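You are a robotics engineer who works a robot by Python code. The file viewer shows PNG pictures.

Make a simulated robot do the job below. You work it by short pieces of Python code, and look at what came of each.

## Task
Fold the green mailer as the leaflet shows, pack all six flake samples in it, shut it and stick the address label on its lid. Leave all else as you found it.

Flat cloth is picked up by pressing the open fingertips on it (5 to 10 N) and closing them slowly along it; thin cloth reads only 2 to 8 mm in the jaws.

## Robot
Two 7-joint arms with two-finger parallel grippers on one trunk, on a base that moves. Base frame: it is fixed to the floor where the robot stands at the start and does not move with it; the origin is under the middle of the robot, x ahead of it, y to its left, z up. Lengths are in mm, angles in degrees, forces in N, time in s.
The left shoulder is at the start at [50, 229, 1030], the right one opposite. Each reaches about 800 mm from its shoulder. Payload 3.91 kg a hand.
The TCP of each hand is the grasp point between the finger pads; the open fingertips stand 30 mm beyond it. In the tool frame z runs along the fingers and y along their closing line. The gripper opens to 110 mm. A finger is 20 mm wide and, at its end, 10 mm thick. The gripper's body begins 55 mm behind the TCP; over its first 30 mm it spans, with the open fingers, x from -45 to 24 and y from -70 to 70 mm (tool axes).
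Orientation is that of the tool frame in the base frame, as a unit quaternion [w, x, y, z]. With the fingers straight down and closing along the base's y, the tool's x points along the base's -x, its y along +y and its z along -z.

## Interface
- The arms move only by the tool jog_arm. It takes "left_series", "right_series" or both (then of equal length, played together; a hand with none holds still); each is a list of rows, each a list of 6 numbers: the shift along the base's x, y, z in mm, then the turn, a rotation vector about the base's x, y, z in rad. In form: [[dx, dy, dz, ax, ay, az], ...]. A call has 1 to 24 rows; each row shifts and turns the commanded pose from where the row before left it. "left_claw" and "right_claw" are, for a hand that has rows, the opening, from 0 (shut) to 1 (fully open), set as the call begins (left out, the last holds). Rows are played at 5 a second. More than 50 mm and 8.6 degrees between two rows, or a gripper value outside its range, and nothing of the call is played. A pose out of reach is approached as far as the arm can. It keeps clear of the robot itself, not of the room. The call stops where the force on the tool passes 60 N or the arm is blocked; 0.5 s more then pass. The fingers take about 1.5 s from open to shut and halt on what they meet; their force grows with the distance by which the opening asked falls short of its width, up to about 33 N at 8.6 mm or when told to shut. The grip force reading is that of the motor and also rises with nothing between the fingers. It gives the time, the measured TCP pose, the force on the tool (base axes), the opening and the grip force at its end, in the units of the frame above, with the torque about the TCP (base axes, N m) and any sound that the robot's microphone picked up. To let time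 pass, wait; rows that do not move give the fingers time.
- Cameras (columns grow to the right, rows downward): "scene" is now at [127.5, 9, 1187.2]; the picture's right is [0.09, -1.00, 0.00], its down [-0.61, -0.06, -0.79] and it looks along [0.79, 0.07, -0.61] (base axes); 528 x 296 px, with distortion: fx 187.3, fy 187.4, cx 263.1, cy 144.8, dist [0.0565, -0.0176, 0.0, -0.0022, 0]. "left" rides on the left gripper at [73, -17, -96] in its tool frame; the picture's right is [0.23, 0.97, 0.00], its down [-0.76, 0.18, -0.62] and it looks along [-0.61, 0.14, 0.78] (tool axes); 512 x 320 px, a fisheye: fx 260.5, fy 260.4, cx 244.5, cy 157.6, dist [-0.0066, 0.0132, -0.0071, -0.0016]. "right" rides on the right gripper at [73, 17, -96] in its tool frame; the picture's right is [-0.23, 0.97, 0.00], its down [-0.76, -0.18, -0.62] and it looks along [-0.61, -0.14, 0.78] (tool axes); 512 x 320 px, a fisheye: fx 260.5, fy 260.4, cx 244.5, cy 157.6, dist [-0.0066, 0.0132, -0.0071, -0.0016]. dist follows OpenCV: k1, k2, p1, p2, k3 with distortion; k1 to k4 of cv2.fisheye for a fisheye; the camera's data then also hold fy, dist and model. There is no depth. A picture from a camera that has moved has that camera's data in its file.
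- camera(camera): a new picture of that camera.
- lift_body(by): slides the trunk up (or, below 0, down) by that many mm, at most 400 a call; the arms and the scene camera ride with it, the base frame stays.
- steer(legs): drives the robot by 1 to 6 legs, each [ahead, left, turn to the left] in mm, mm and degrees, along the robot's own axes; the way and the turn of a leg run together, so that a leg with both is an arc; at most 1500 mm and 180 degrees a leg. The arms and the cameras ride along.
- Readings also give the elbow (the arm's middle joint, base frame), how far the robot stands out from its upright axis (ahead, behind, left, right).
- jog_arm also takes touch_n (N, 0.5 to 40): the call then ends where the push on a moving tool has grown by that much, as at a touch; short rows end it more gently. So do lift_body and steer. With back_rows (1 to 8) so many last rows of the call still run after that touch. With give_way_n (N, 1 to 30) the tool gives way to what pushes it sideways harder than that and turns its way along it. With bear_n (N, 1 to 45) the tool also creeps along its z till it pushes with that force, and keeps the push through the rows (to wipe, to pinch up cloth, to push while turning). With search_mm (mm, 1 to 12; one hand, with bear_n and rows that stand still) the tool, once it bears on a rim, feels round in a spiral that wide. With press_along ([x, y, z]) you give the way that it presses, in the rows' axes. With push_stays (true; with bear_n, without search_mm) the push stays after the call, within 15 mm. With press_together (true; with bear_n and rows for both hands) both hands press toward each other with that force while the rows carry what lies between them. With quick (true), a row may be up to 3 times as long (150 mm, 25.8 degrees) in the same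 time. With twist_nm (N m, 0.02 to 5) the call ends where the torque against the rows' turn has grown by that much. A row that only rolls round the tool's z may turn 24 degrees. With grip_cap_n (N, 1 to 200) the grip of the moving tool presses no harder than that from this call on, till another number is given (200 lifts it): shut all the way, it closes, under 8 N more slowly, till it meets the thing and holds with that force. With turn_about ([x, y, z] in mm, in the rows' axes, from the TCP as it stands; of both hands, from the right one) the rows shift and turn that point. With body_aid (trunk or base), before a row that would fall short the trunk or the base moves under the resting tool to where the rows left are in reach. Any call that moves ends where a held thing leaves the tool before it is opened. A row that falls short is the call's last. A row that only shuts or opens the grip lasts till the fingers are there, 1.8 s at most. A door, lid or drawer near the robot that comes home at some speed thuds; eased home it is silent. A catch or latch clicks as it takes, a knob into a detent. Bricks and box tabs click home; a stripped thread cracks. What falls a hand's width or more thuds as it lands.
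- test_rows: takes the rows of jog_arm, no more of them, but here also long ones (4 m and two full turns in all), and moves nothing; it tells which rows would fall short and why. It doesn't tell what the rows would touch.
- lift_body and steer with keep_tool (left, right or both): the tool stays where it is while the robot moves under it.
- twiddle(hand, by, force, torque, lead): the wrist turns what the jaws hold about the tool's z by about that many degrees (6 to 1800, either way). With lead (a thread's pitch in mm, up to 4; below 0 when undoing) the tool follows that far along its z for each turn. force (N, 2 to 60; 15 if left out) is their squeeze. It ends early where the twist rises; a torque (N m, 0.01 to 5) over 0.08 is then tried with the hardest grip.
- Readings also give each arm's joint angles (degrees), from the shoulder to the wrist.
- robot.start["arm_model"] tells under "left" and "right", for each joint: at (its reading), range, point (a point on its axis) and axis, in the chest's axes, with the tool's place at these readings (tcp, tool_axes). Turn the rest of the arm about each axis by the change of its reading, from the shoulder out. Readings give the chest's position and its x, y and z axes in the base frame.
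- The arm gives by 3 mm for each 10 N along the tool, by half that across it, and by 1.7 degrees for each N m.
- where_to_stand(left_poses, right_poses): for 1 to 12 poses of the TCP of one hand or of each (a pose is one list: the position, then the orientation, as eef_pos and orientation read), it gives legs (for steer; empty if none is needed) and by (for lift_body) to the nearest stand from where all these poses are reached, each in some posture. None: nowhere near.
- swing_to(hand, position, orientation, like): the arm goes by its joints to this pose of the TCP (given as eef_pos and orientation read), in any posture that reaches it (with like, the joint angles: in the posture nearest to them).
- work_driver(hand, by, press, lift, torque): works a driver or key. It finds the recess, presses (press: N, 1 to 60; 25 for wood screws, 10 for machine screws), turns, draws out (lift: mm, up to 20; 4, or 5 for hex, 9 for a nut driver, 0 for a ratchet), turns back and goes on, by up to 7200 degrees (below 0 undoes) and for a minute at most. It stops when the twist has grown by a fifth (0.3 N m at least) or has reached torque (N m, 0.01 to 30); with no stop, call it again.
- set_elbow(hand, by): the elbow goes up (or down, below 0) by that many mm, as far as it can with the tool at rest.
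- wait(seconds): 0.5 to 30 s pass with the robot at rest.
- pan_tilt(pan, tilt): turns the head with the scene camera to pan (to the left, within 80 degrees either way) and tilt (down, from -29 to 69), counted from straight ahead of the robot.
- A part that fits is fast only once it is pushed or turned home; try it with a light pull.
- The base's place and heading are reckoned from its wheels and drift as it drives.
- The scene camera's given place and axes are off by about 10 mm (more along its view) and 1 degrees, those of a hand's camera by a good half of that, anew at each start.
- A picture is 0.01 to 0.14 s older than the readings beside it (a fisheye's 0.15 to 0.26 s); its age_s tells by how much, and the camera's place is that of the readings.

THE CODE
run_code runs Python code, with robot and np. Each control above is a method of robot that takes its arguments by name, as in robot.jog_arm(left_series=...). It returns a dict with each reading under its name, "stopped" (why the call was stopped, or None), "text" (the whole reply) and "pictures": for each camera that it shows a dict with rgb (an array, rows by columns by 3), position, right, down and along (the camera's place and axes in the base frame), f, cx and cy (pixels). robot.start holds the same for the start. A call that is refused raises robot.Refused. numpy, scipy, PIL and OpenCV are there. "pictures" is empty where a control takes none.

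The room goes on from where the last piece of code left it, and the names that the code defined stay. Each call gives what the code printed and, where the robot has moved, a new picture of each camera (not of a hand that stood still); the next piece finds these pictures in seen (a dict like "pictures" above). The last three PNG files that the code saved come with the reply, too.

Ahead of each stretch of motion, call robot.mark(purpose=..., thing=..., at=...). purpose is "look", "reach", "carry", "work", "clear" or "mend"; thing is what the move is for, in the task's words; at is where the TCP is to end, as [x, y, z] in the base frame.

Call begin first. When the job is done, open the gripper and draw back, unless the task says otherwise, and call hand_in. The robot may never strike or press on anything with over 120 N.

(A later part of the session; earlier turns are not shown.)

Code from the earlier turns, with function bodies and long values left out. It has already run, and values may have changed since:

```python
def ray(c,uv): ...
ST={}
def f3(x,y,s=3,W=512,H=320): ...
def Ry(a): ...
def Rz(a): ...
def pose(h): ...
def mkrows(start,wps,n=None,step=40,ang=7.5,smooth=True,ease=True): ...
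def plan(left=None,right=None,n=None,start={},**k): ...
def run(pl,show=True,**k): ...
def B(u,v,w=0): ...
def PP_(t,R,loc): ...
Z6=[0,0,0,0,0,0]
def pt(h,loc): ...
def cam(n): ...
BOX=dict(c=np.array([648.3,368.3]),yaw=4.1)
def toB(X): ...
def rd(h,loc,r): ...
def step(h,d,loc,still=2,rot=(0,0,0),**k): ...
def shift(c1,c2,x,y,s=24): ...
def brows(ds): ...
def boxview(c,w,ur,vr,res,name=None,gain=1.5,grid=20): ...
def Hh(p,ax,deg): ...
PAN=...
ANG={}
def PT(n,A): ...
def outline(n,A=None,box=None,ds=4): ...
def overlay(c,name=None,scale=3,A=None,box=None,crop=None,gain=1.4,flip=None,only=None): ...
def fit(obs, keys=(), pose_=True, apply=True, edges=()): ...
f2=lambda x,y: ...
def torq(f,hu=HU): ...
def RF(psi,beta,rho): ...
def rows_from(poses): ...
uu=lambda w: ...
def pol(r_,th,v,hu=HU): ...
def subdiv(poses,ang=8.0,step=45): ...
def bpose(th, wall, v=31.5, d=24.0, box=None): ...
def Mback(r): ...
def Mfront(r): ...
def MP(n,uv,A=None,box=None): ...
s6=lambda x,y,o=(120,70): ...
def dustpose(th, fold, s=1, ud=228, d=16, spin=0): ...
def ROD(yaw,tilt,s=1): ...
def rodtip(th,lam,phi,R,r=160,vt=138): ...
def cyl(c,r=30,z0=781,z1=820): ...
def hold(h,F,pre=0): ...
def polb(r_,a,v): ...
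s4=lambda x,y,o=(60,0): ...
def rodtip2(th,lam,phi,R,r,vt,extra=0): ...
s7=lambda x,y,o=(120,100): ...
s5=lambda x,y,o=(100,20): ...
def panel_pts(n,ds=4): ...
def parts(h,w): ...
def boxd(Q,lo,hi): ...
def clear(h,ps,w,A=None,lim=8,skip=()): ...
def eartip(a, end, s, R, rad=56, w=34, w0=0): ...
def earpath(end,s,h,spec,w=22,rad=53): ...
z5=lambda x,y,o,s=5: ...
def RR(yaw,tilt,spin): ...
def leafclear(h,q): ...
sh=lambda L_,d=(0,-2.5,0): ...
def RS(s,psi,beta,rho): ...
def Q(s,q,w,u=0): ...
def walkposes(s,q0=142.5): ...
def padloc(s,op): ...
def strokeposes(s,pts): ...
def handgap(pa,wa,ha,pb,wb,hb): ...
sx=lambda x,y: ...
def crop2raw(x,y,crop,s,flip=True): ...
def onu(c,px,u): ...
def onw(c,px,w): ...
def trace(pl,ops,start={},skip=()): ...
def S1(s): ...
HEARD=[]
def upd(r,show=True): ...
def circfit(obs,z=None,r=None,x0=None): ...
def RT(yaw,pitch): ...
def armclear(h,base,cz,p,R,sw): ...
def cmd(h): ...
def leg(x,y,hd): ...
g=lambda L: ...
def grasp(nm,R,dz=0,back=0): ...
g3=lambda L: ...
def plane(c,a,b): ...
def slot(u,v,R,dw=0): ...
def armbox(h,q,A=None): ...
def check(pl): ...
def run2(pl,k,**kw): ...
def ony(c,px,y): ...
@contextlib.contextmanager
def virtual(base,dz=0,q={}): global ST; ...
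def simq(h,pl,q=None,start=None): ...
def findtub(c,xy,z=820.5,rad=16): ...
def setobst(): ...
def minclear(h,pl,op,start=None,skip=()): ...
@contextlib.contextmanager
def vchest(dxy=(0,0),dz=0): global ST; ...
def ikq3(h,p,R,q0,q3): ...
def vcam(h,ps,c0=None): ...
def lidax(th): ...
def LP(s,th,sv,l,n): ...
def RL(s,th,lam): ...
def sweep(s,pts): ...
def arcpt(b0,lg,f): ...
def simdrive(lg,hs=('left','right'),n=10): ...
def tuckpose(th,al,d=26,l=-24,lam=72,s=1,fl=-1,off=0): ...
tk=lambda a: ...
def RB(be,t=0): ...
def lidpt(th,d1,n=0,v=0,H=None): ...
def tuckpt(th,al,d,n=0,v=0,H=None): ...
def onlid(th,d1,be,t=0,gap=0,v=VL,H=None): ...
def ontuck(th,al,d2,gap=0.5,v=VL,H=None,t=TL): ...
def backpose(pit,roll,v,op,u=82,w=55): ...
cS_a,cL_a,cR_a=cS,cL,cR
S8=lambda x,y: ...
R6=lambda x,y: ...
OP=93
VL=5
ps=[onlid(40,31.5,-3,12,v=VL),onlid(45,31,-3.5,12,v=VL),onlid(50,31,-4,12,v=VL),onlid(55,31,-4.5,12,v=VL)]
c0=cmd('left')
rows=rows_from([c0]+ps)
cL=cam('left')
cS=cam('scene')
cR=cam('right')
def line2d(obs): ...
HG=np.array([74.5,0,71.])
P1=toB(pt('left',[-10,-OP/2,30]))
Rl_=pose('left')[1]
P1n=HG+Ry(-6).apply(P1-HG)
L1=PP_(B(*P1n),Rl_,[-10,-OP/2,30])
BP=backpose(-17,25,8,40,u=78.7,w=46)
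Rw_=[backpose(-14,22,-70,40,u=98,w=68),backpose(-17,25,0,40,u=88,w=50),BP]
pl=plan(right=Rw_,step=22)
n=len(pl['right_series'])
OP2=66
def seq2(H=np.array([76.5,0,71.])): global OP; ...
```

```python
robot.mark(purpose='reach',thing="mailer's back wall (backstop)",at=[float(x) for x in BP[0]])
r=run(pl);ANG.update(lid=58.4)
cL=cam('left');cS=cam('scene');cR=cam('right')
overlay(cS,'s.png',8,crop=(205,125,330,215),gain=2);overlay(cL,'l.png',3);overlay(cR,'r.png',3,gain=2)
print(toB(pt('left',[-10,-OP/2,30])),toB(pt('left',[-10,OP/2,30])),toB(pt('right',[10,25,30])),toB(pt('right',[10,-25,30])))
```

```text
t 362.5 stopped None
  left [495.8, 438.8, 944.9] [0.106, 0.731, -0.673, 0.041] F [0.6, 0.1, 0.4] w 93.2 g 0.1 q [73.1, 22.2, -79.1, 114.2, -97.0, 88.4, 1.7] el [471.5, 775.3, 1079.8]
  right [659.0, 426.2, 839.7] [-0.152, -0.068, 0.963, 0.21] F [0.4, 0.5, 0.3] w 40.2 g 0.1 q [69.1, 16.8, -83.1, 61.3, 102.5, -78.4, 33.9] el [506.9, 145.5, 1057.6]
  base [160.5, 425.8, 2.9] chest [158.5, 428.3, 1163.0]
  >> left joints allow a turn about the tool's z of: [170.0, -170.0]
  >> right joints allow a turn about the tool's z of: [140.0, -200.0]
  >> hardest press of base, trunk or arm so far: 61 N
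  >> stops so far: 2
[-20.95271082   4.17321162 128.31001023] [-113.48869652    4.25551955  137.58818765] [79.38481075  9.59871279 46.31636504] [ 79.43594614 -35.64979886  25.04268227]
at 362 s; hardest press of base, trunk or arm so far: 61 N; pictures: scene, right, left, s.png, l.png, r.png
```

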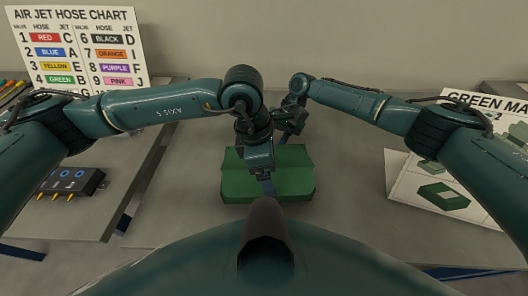

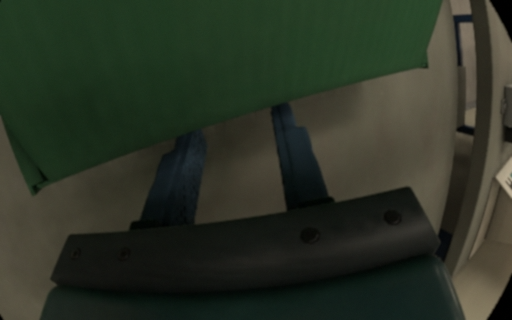

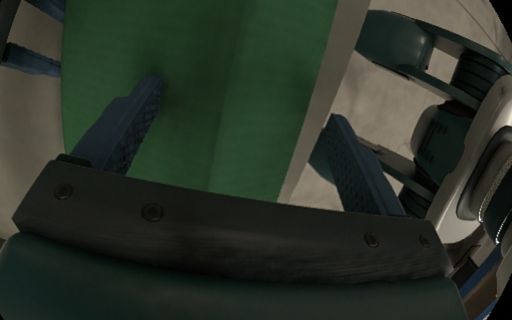

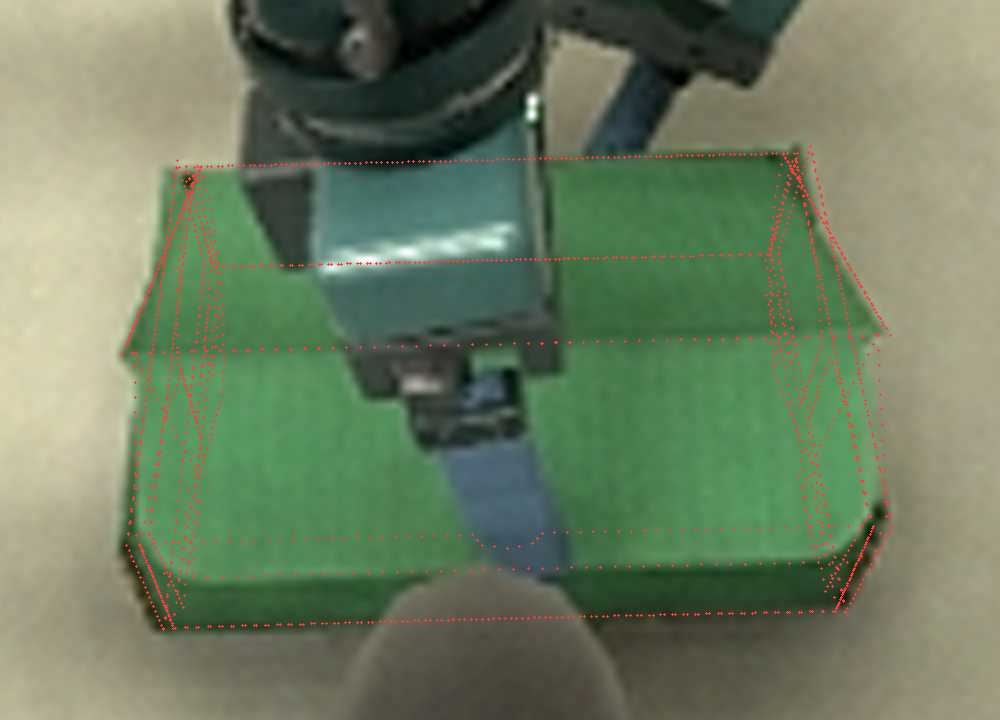

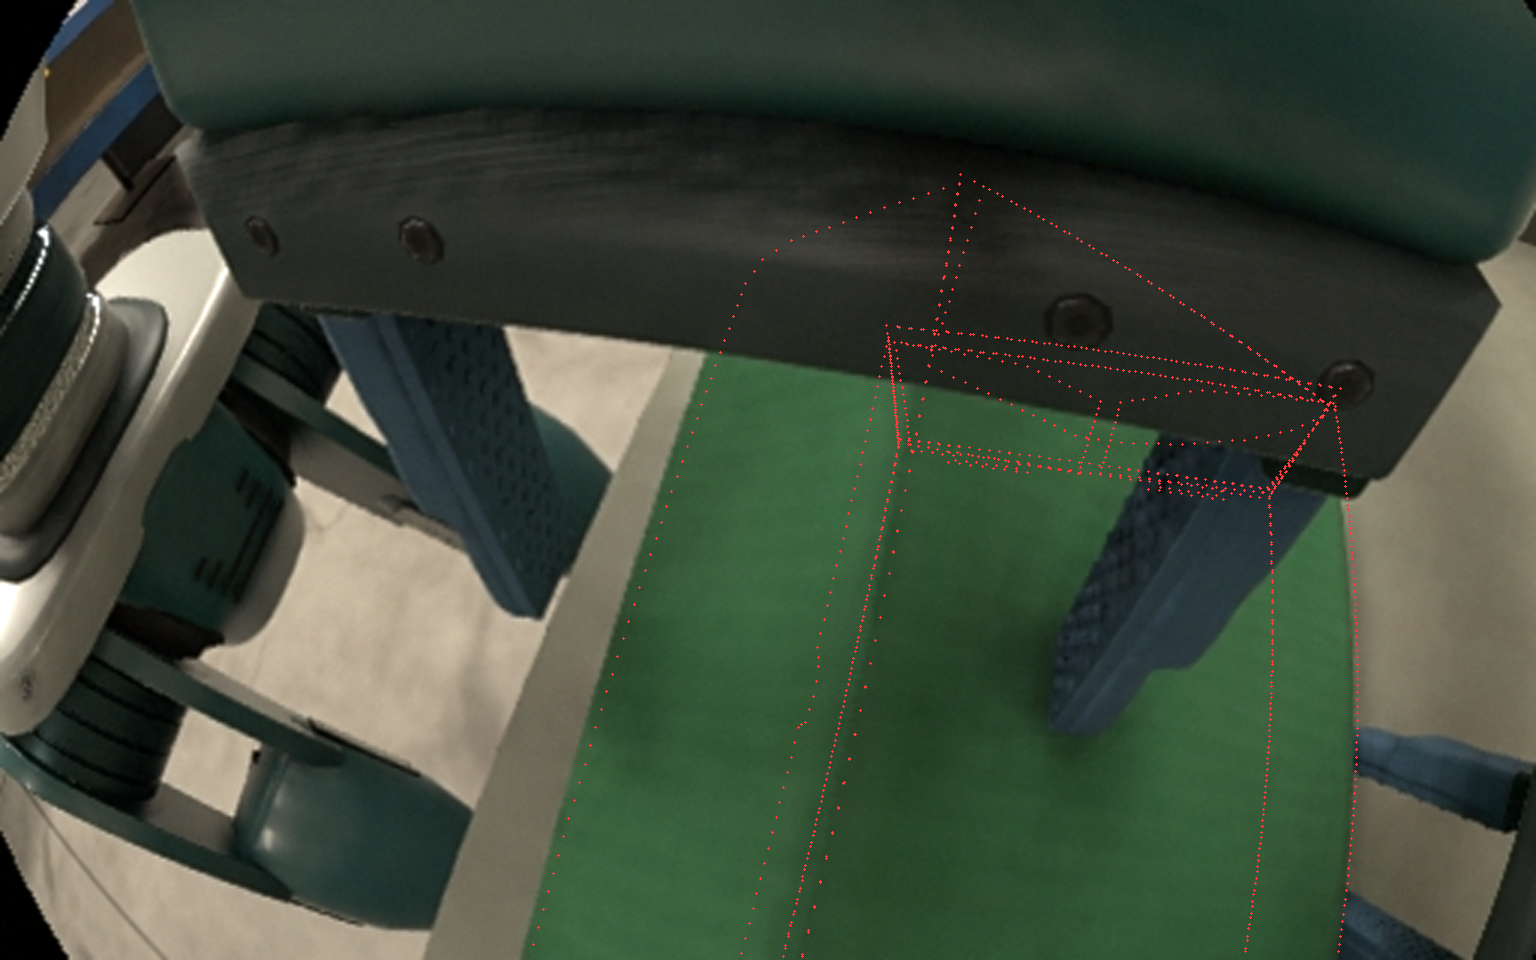

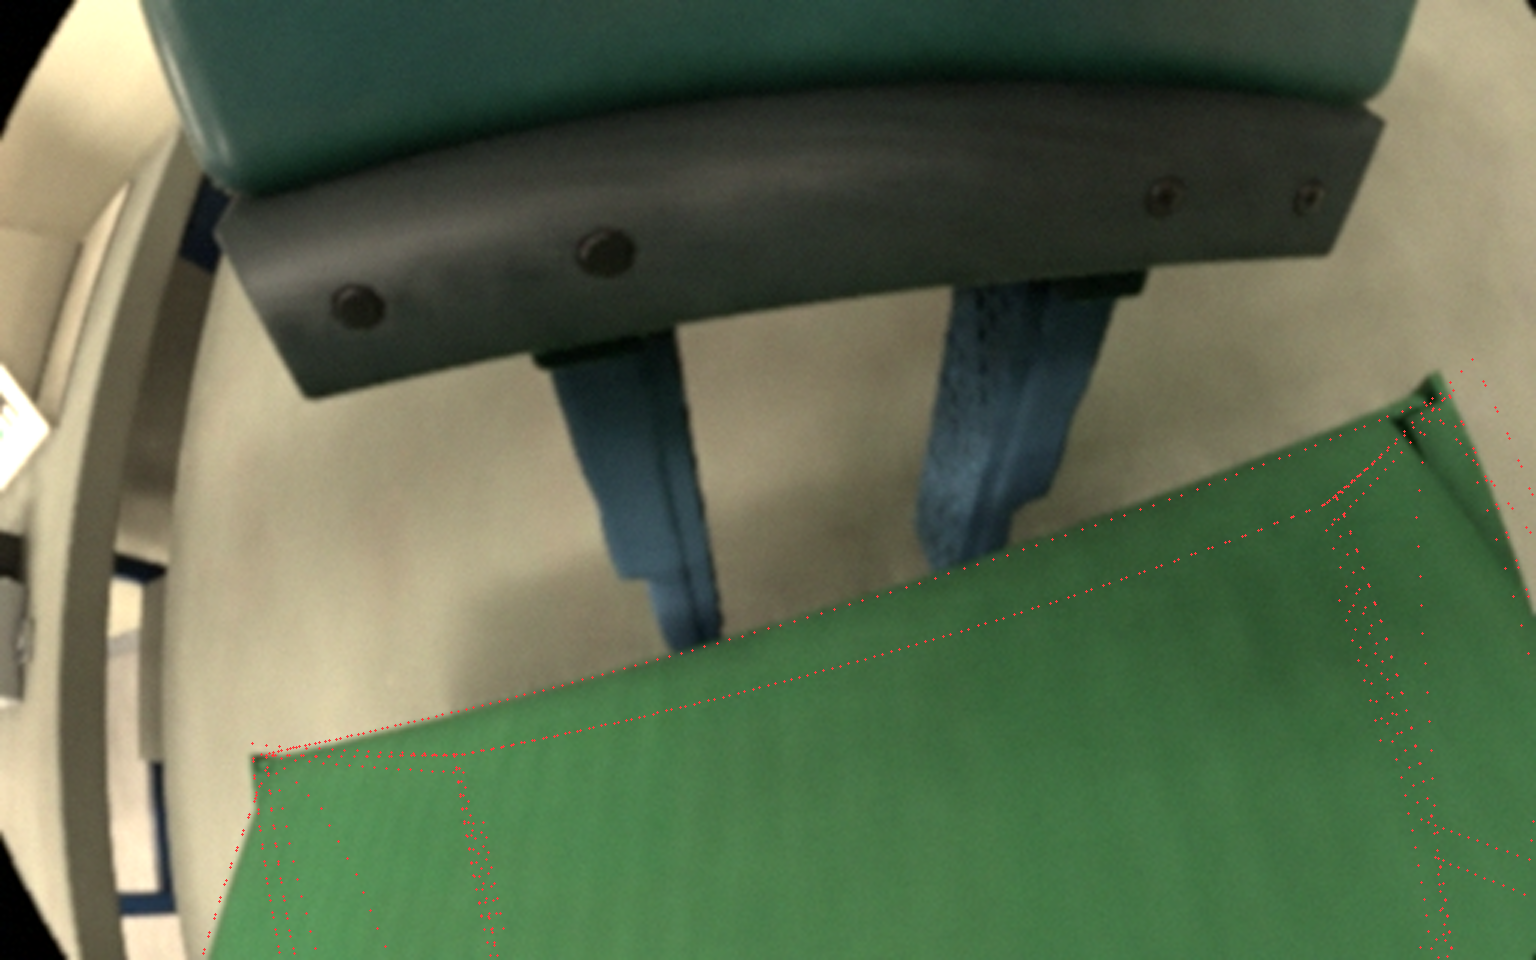

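```python
P1w=pt('left',[-10,-OP/2,30]);OP=66
L2=PP_(P1w,RB(-2,12),[-10,-OP/2,30])
rows=rows_from(subdiv([pose('left'),L2],step=8));print(len(rows))
robot.mark(purpose='work',thing='tuck flap',at=[float(x) for x in seq2()[5][0][0]])
r=upd(robot.jog_arm(left_series=rows,right_series=brows([[-2/len(rows),0,0]]*len(rows)),left_claw=OP/110),False)
print(ST['left_gripper_width'],ST['left_force'],toB(pt('left',[-10,-OP/2,30])),toB(pt('left',[-10,OP/2,30])))
Hn=np.array([75.5,0,71.])
ps=[ontuck(th,al,40,H=Hn,gap=0.3)[0] for th,al in [(60,57),(60,70),(60,82),(60,93),(60,101),(60.5,106)]]
r=upd(robot.jog_arm(left_series=rows_from([pose('left')]+ps),touch_n=14))
ANG.update(lid=60.5-1,back=91,tuck=106)
cL=cam('left');cS=cam('scene');cR=cam('right')
overlay(cS,'s.png',8,crop=(205,125,330,215),gain=2);overlay(cL,'l.png',3);overlay(cR,'r.png',3,gain=2)
print(toB(pt('left',[-10,-OP/2,30])),toB(pt('left',[-10,OP/2,30])),toB(pt('right',[10,25,30])),ST['left_torque'])
```

```text
2
65.9 [0.1, 0.8, 1.5] [-22.32102118   4.44286616 128.3993833 ] [-88.26799946   4.56618389 131.04151286]
t 365.1 stopped None
  left [523.4, 444.3, 922.8] [0.021, 0.721, -0.681, 0.13] F [-3.6, -0.2, 1.9] w 66.8 g 2.0 q [73.0, 23.6, -84.1, 117.5, -113.3, 84.2, 2.6] el [471.8, 784.2, 1077.8]
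  right [657.7, 423.0, 839.5] [-0.151, -0.069, 0.963, 0.21] F [1.3, 0.2, -0.9] w 40.2 g 0.0 q [69.0, 17.3, -83.1, 62.0, 102.3, -78.3, 34.1] el [505.3, 145.2, 1057.2]
  base [160.5, 425.8, 2.9] chest [158.3, 428.3, 1163.0]
  >> left joints allow a turn about the tool's z of: [180.0, -190.0]
  >> hardest press of base, trunk or arm so far: 61 N
  >> stops so far: 2
[  1.09359221   7.21443121 115.82000603] [-64.19294491   7.20441087 106.1417846 ] [77.83391157  6.4780166  46.08171598] [-0.03, 0.21, 0.02]
at 365 s; hardest press of base, trunk or arm so far: 61 N; pictures: scene, left, s.png, l.png, r.png
```

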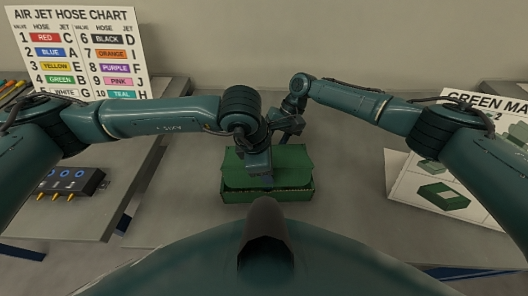

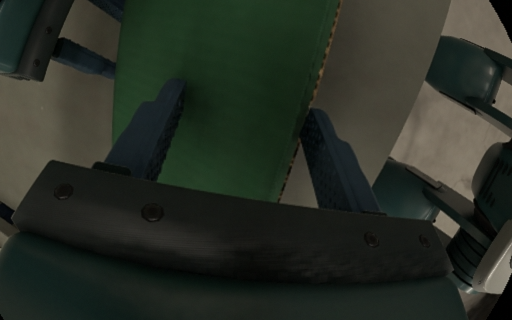

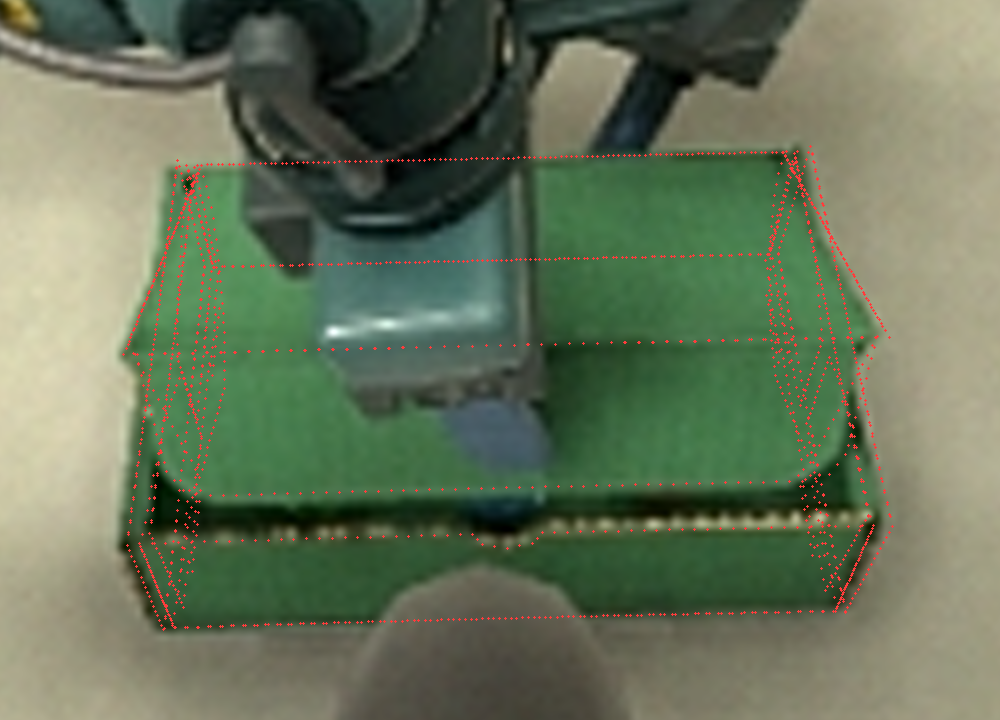

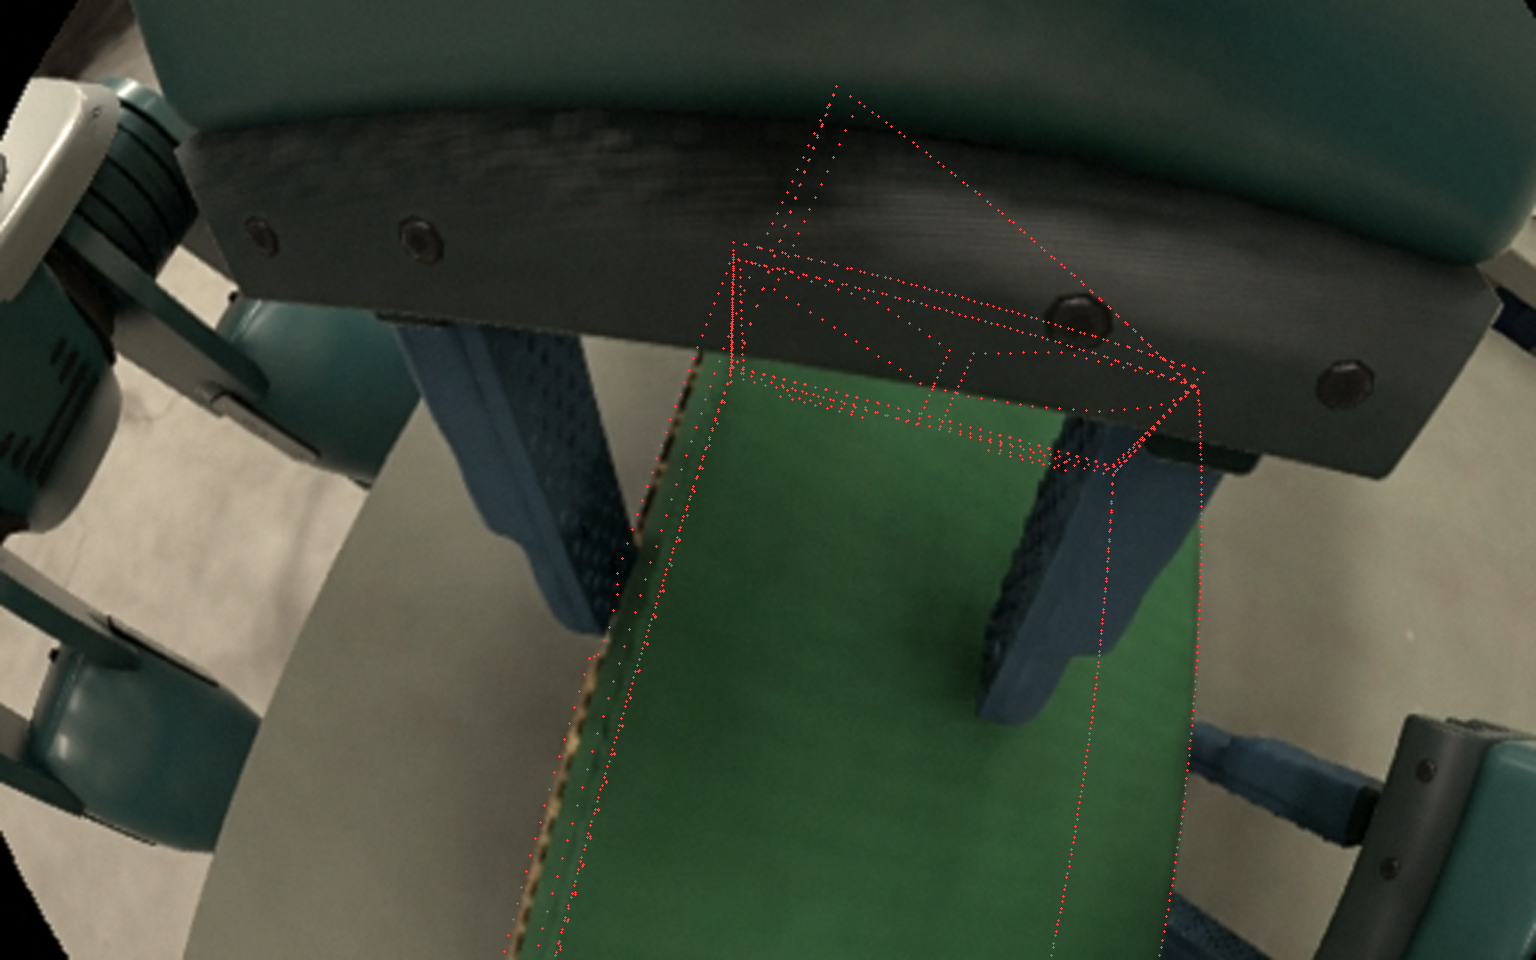

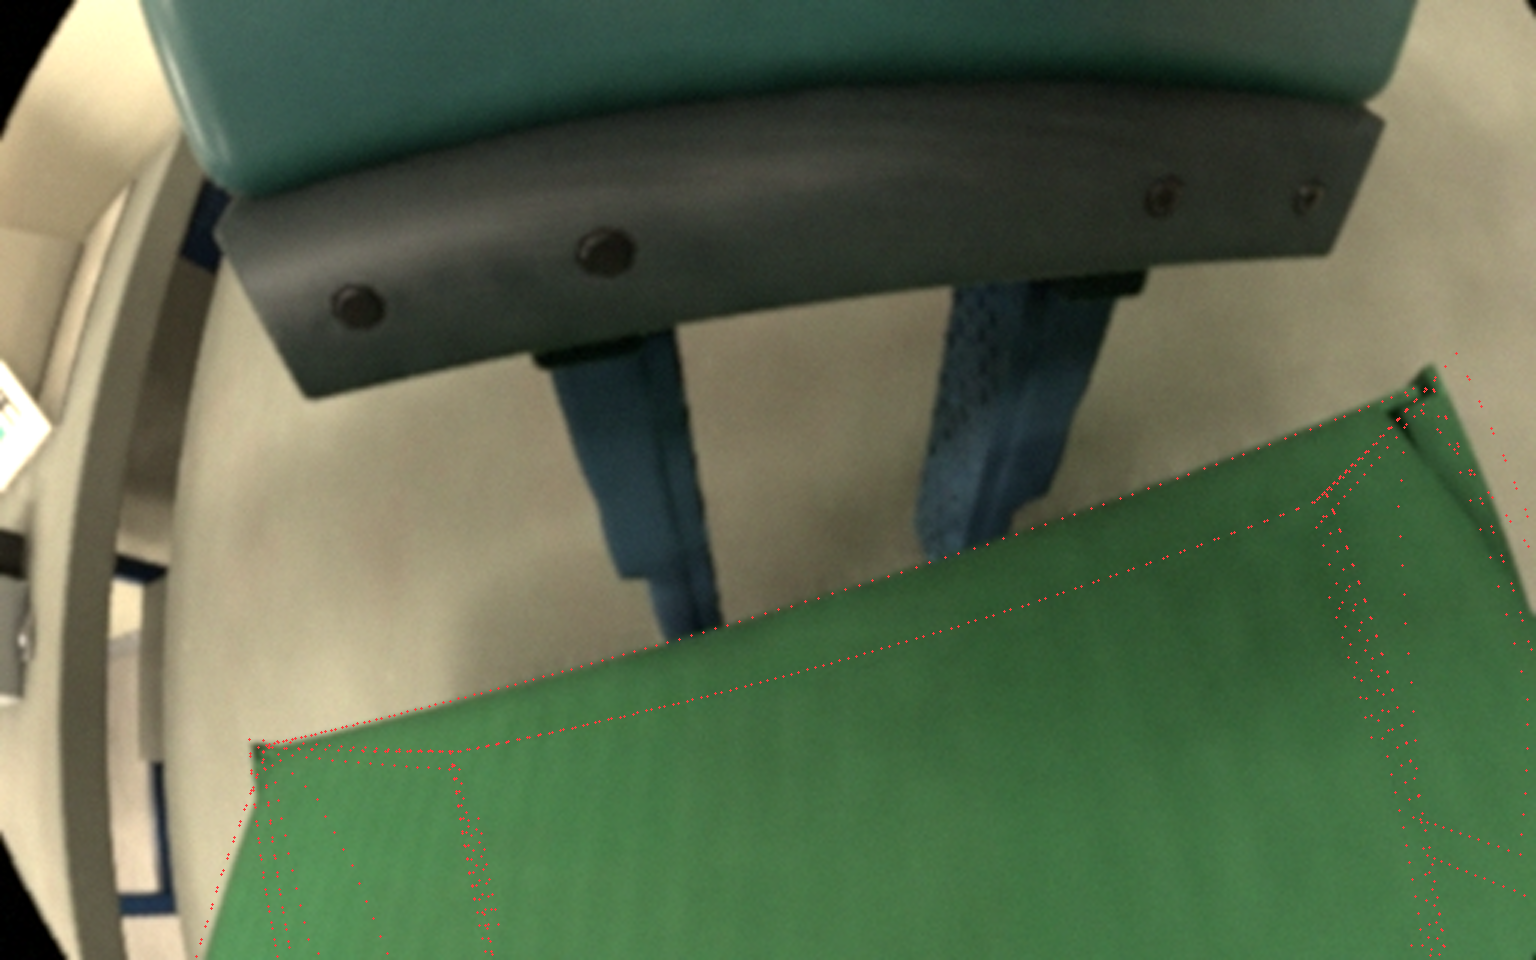

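```python
ps2=[ontuck(th,al,40,H=Hn,gap=0.3)[0] for th,al in [(63,106.5),(66,106.5),(68.5,106.5),(70.7,106)]]
robot.mark(purpose='work',thing="mailer's lid",at=[float(x) for x in ps2[-1][0]])
r=upd(robot.jog_arm(left_series=rows_from([ps[-1]]+ps2),touch_n=7))
ANG.update(lid=70.7-1,back=91,tuck=105)
cL=cam('left');cS=cam('scene');cR=cam('right')
overlay(cS,'s.png',8,crop=(205,125,330,215),gain=2,only=[]);overlay(cL,'l.png',3)
print(toB(pt('left',[-10,-OP/2,30])),toB(pt('left',[-10,OP/2,30])),toB(pt('left',[-10,OP/2+10,30])),ST['left_torque'])
```

```text
t 366.6 stopped None
  left [512.5, 442.6, 903.1] [-0.044, 0.707, -0.681, 0.186] F [-3.9, 0.7, 1.6] w 66.7 g 1.8 q [71.0, 23.4, -90.0, 123.6, -128.9, 84.2, 9.3] el [467.6, 774.8, 1064.9]
  right [657.9, 423.1, 839.5] [-0.151, -0.069, 0.963, 0.21] F [3.1, 0.1, -0.1] w 40.2 g 0.1 q [69.0, 17.3, -83.1, 62.0, 102.3, -78.2, 34.1] el [505.3, 145.2, 1057.2]
  base [160.5, 425.9, 2.9] chest [158.3, 428.4, 1163.0]
  >> left joints allow a turn about the tool's z of: [240.0, -200.0]
  >> hardest press of base, trunk or arm so far: 61 N
  >> stops so far: 2
[ -5.91973553   6.4190176  102.97274267] [-68.5487392    6.4611856   82.14953157] [-78.03798218   6.46757469  78.99449958] [0.04, 0.18, -0.07]
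at 367 s; hardest press of base, trunk or arm so far: 61 N; pictures: scene, left, s.png, l.png
```

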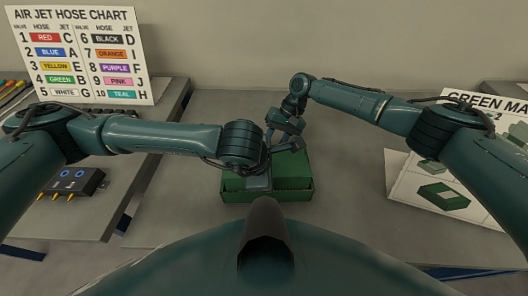

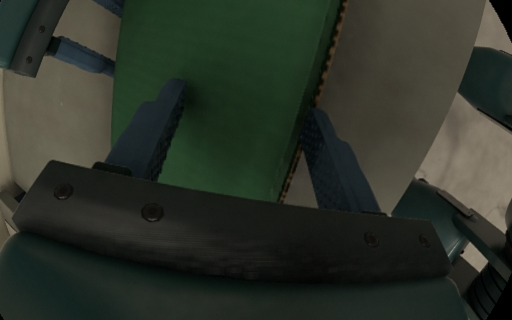

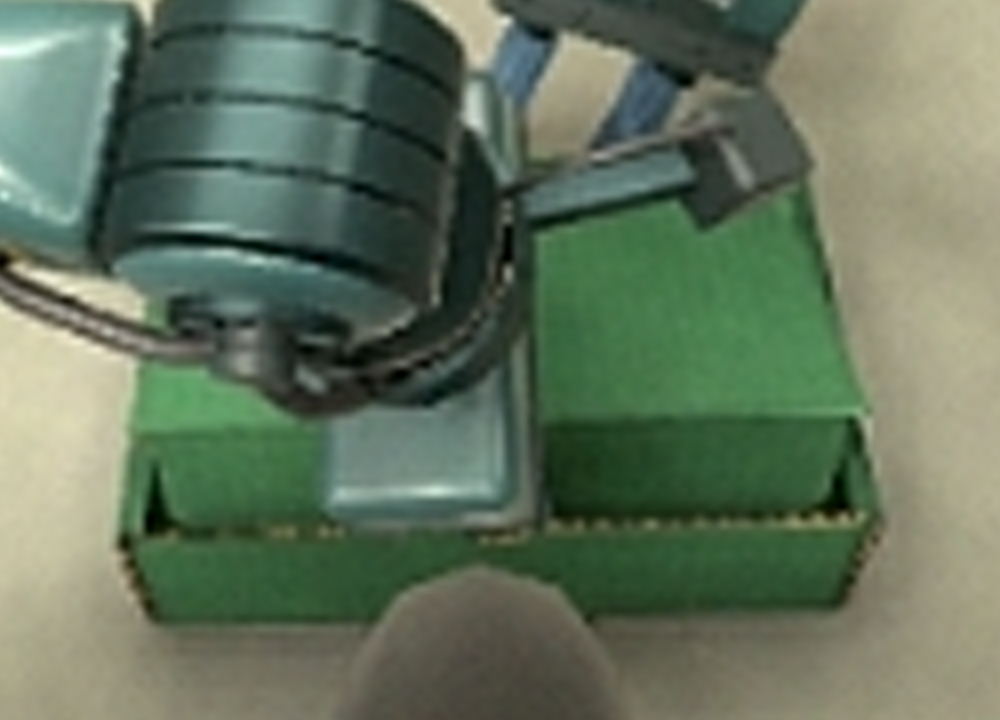

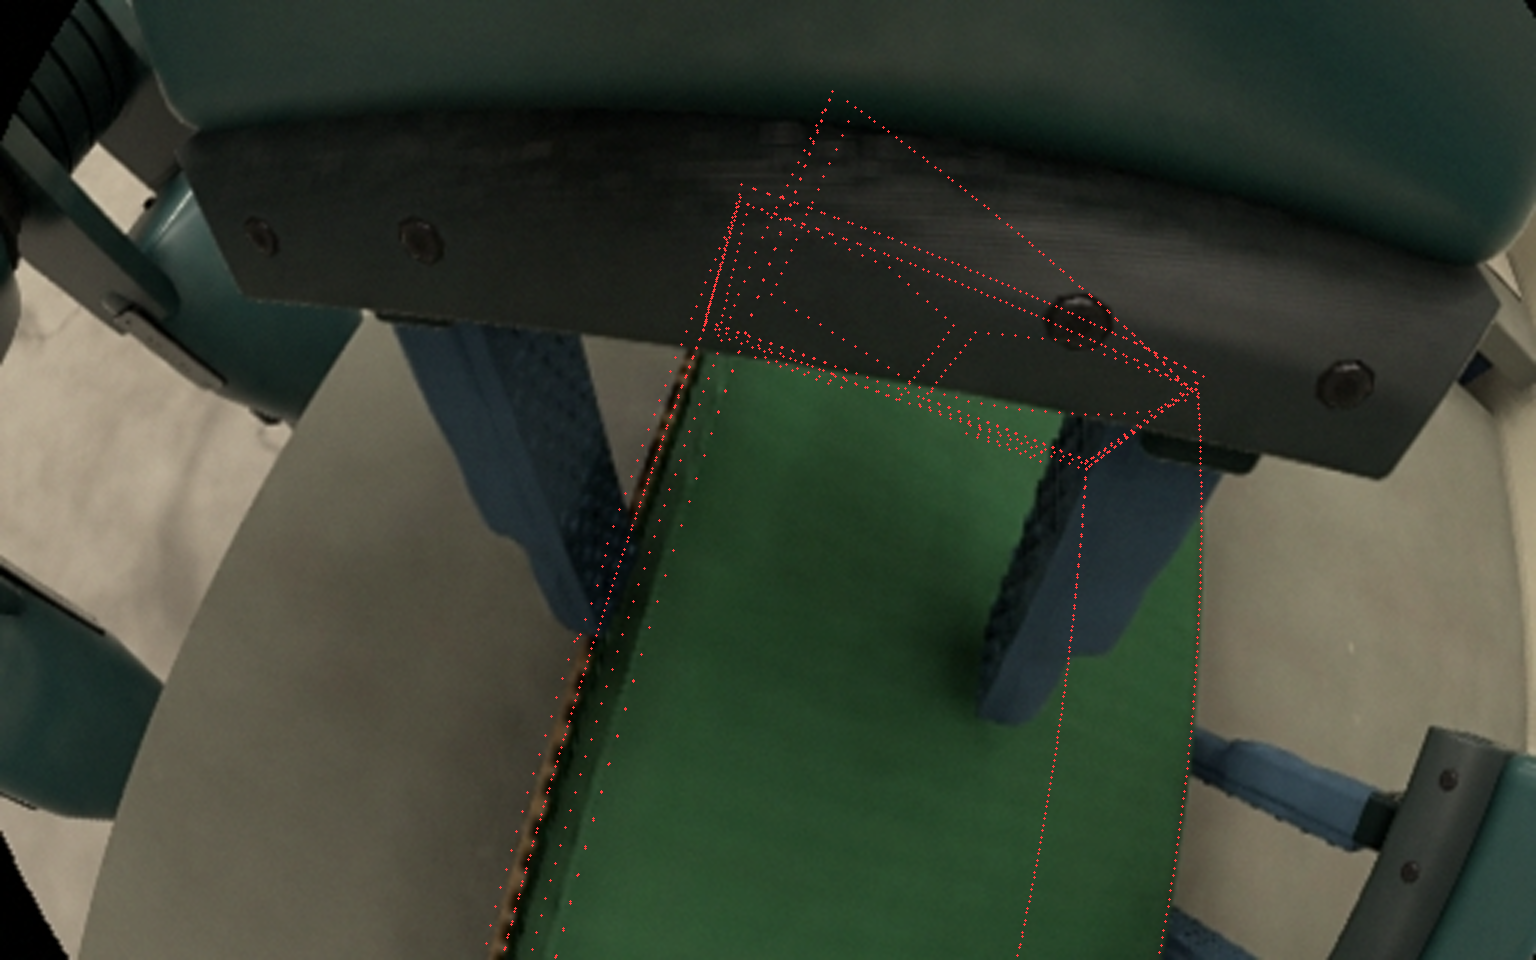

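```python
HG=np.array([74.5,0,71.])
c0=cmd('left')
ps3=[onlid(*x,v=6) for x in [(71,54,13,12),(74,51,6,12),(78,50,0,11),(82,50,-3,10),(86,50,-4,10),(90,50,-4,10)]]
rows=rows_from(subdiv([c0]+ps3))
for p in ps3: print(toB(p[0]+p[1].apply([-10,-33,30])).round(1),toB(p[0]+p[1].apply([-10,33,30])).round(1),handgap(p,OP,'left',pose('right'),40,'right'))
robot.mark(purpose='work',thing="mailer's lid",at=[float(x) for x in ps3[-1][0]])
r=upd(robot.jog_arm(left_series=rows,touch_n=14))
ANG.update(lid=89,back=91,tuck=89)
cL=cam('left');cS=cam('scene');cR=cam('right')
overlay(cS,'s.png',8,crop=(205,125,330,215),gain=2,only=[]);overlay(cL,'l.png',3,gain=2,only=[]);overlay(cR,'r.png',3,gain=2,only=[])
print(toB(pt('left',[-10,-OP/2,30])),toB(pt('left',[-10,OP/2,30])),ST['left_torque'],HEARD[-2:])
```

```text
[-12.7   6.  102.6] [-77.    6.   87.8] (39, ('body', 'cam'))
[-17.1   6.   98.8] [-82.7   6.   91.9] (33, ('body', 'cam'))
[-19.8   6.   92.6] [-85.8   6.   92.6] (27, ('body', 'cam'))
[-21.1   6.   85.9] [-87.    6.   89.4] (25, ('body', 'cam'))
[-21.9   6.   79.2] [-87.7   6.   83.8] (26, ('body', 'cam'))
[-22.2   6.   72.5] [-88.    6.   77.1] (27, ('body', 'cam'))
t 368.5 stopped None
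  left [506.1, 440.6, 887.2] [0.081, 0.731, -0.676, 0.044] F [0.7, -0.7, 3.9] w 66.3 g 0.0 q [69.0, 21.9, -84.7, 110.8, -105.5, 84.3, -1.1] el [466.0, 771.7, 1058.5]
  right [657.0, 423.4, 839.1] [-0.151, -0.068, 0.963, 0.21] F [0.4, 0.1, 0.3] w 40.2 g 0.0 q [69.0, 17.3, -83.1, 62.0, 102.4, -78.3, 34.2] el [505.3, 145.2, 1057.2]
  base [160.5, 425.8, 2.9] chest [158.4, 428.1, 1163.0]
  >> left joints allow a turn about the tool's z of: [170.0, -190.0]
  >> hardest press of base, trunk or arm so far: 61 N
  >> stops so far: 2
[-22.58690742   6.18636063  73.32607113] [-88.47215199   6.20028187  77.21636092] [0.03, -0.13, 0.0] []
at 369 s; hardest press of base, trunk or arm so far: 61 N; pictures: scene, left, s.png, l.png, r.png
```

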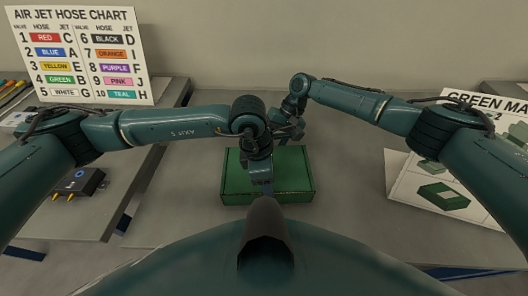

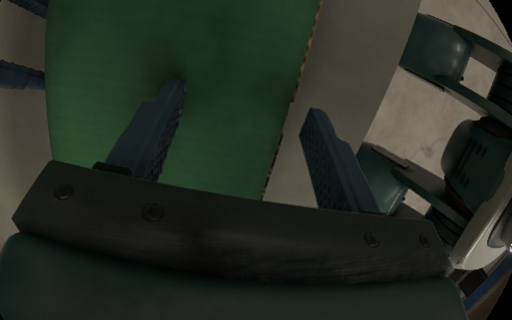

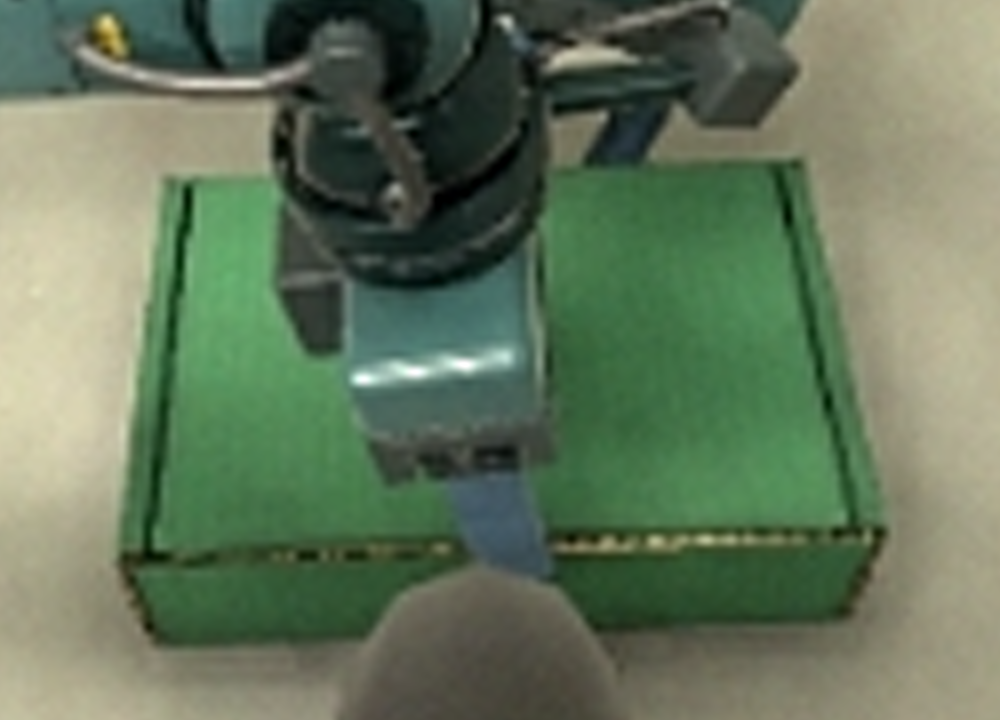

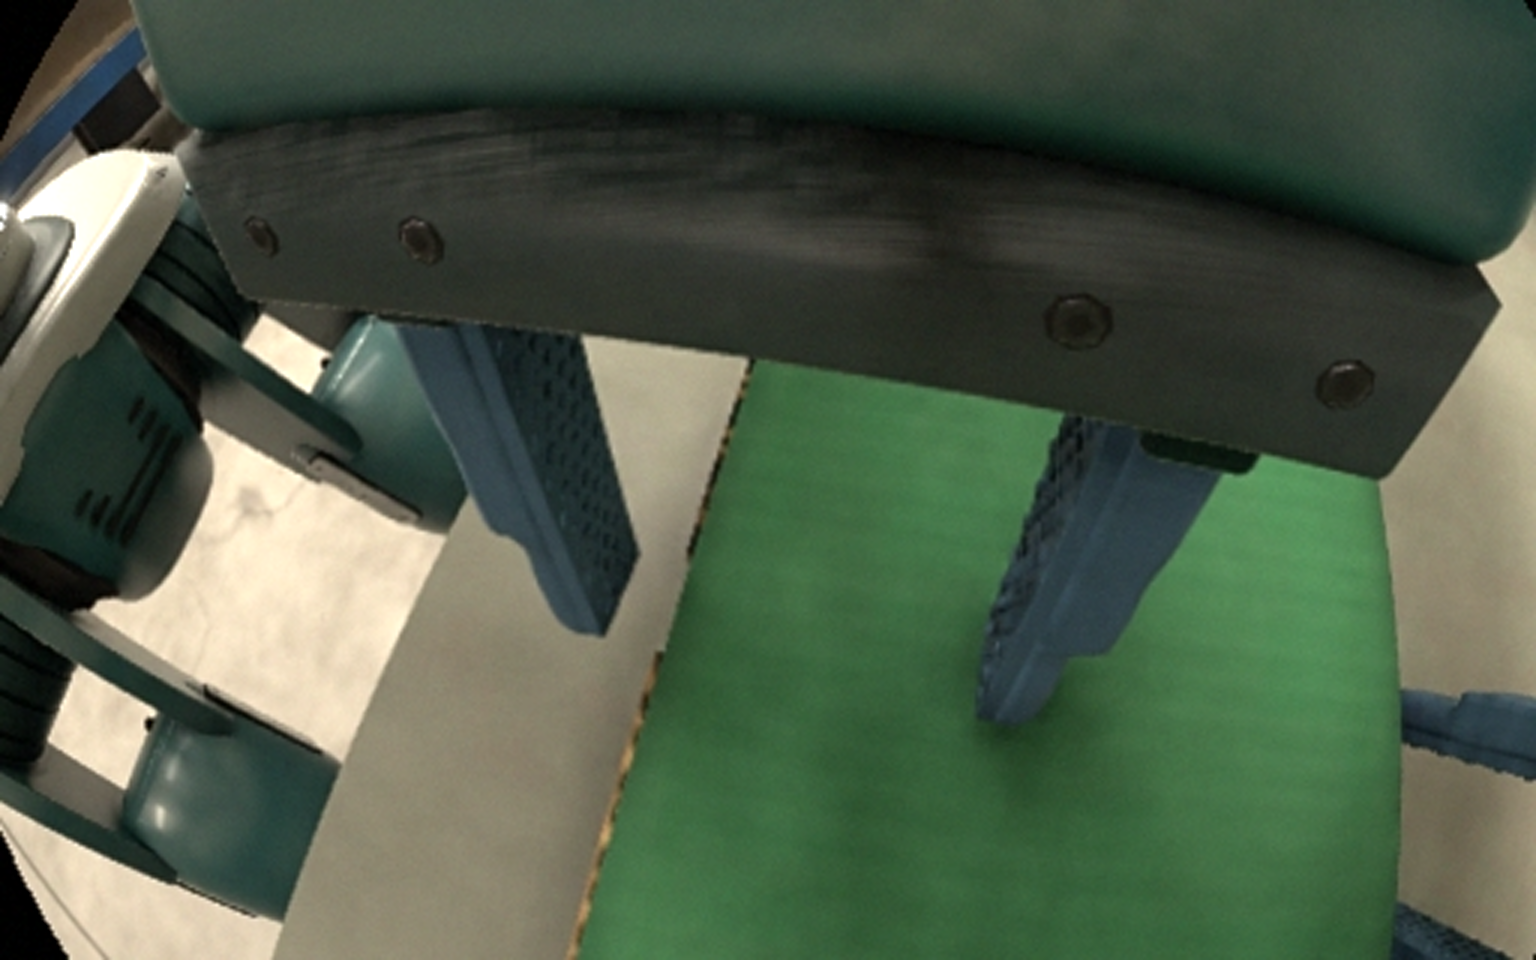

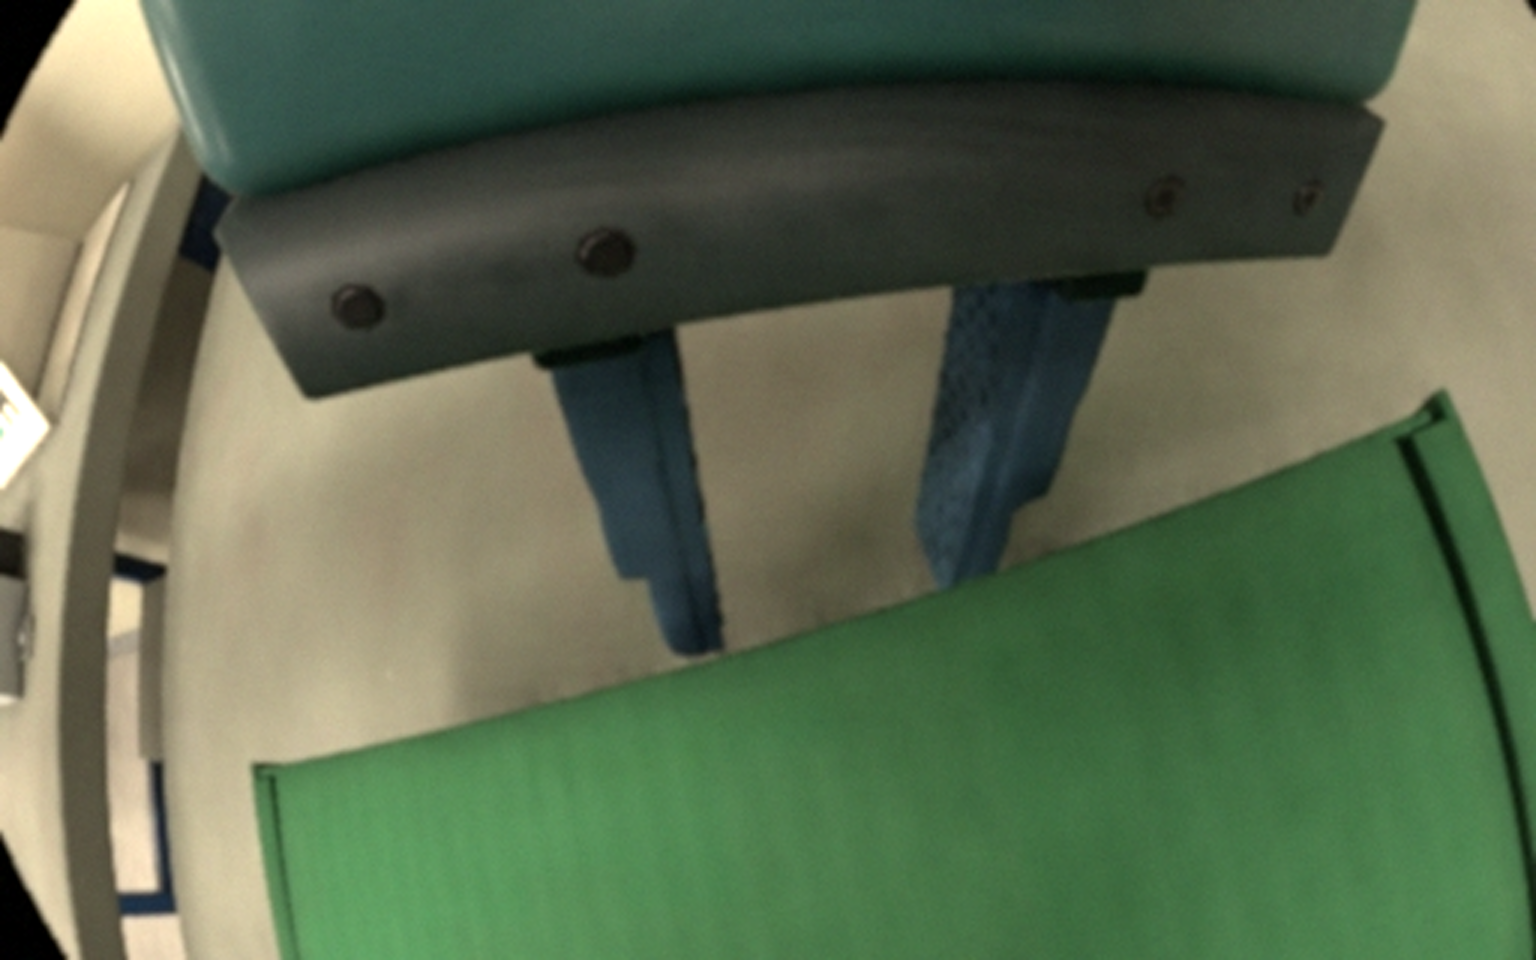

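```python
r=upd(robot.jog_arm(left_series=[[0,0,-1.2,0,0,0]]*5,touch_n=6))
print(toB(pt('left',[-10,-OP/2,30])),HEARD)
cS=cam('scene');cR=cam('right')
overlay(cS,'s.png',8,crop=(205,125,330,215),gain=2,only=[]);overlay(cR,'r.png',3,gain=2,only=[]);print(r['text'])
```

```text
t 369.8 stopped None
  left [506.0, 440.2, 883.2] [0.08, 0.732, -0.675, 0.045] F [0.2, -0.6, 7.0] w 65.7 g 0.1 q [68.6, 21.8, -85.2, 110.5, -106.3, 83.8, -1.1] el [469.8, 769.2, 1057.1]
  right [656.8, 423.5, 839.3] [-0.151, -0.068, 0.963, 0.21] F [-0.7, 0.5, 0.6] w 40.2 g 0.0 q [69.0, 17.3, -83.1, 62.0, 102.4, -78.3, 34.2] el [505.3, 145.2, 1057.2]
  base [160.5, 425.9, 2.9] chest [158.0, 428.3, 1163.2]
  >> left joints allow a turn about the tool's z of: [170.0, -190.0]
  >> hardest press of base, trunk or arm so far: 61 N
  >> stops so far: 2
[-22.64498707   5.89002333  69.40610017] []
t: 369.8
left_eef_pos: [506.0, 440.2, 883.2]
left_orientation: [0.08, 0.732, -0.675, 0.045]
left_force: [0.2, -0.6, 7.0]
left_torque: [0.09, -0.25, 0.02]
left_gripper_width: 65.7
left_grasp_force: 0.1
left_joint angles: [68.6, 21.8, -85.2, 110.5, -106.3, 83.8, -1.1]
left_elbow: [469.8, 769.2, 1057.1]
right_eef_pos: [656.8, 423.5, 839.3]
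right_orientation: [-0.151, -0.068, 0.963, 0.21]
right_force: [-0.7, 0.5, 0.6]
right_torque: [0.0, 0.01, 0.01]
right_gripper_width: 40.2
right_grasp_force: 0.0
right_joint angles: [69.0, 17.3, -83.1, 62.0, 102.4, -78.3, 34.2]
right_elbow: [505.3, 145.2, 1057.2]
left joints allow a turn about the tool's z of: [170.0, -190.0]
trunk travel left (down, up): [-381.0, 122.0]
robot x, y, heading: [160.5, 425.9, 2.9]
stands out: [610.0, 295.0, 380.0, 369.0]
chest position: [158.0, 428.3, 1163.2]
chest axes: [[0.9987, 0.0513, 0.0006], [-0.0513, 0.9987, -0.0001], [-0.0006, 0.0, 1.0]]
head pan, tilt: [0.0, 52.0]
hardest press of base, trunk or arm so far: 61 N
stops so far: 2
at 370 s; hardest press of base, trunk or arm so far: 61 N; pictures: scene, left, s.png, r.png
```

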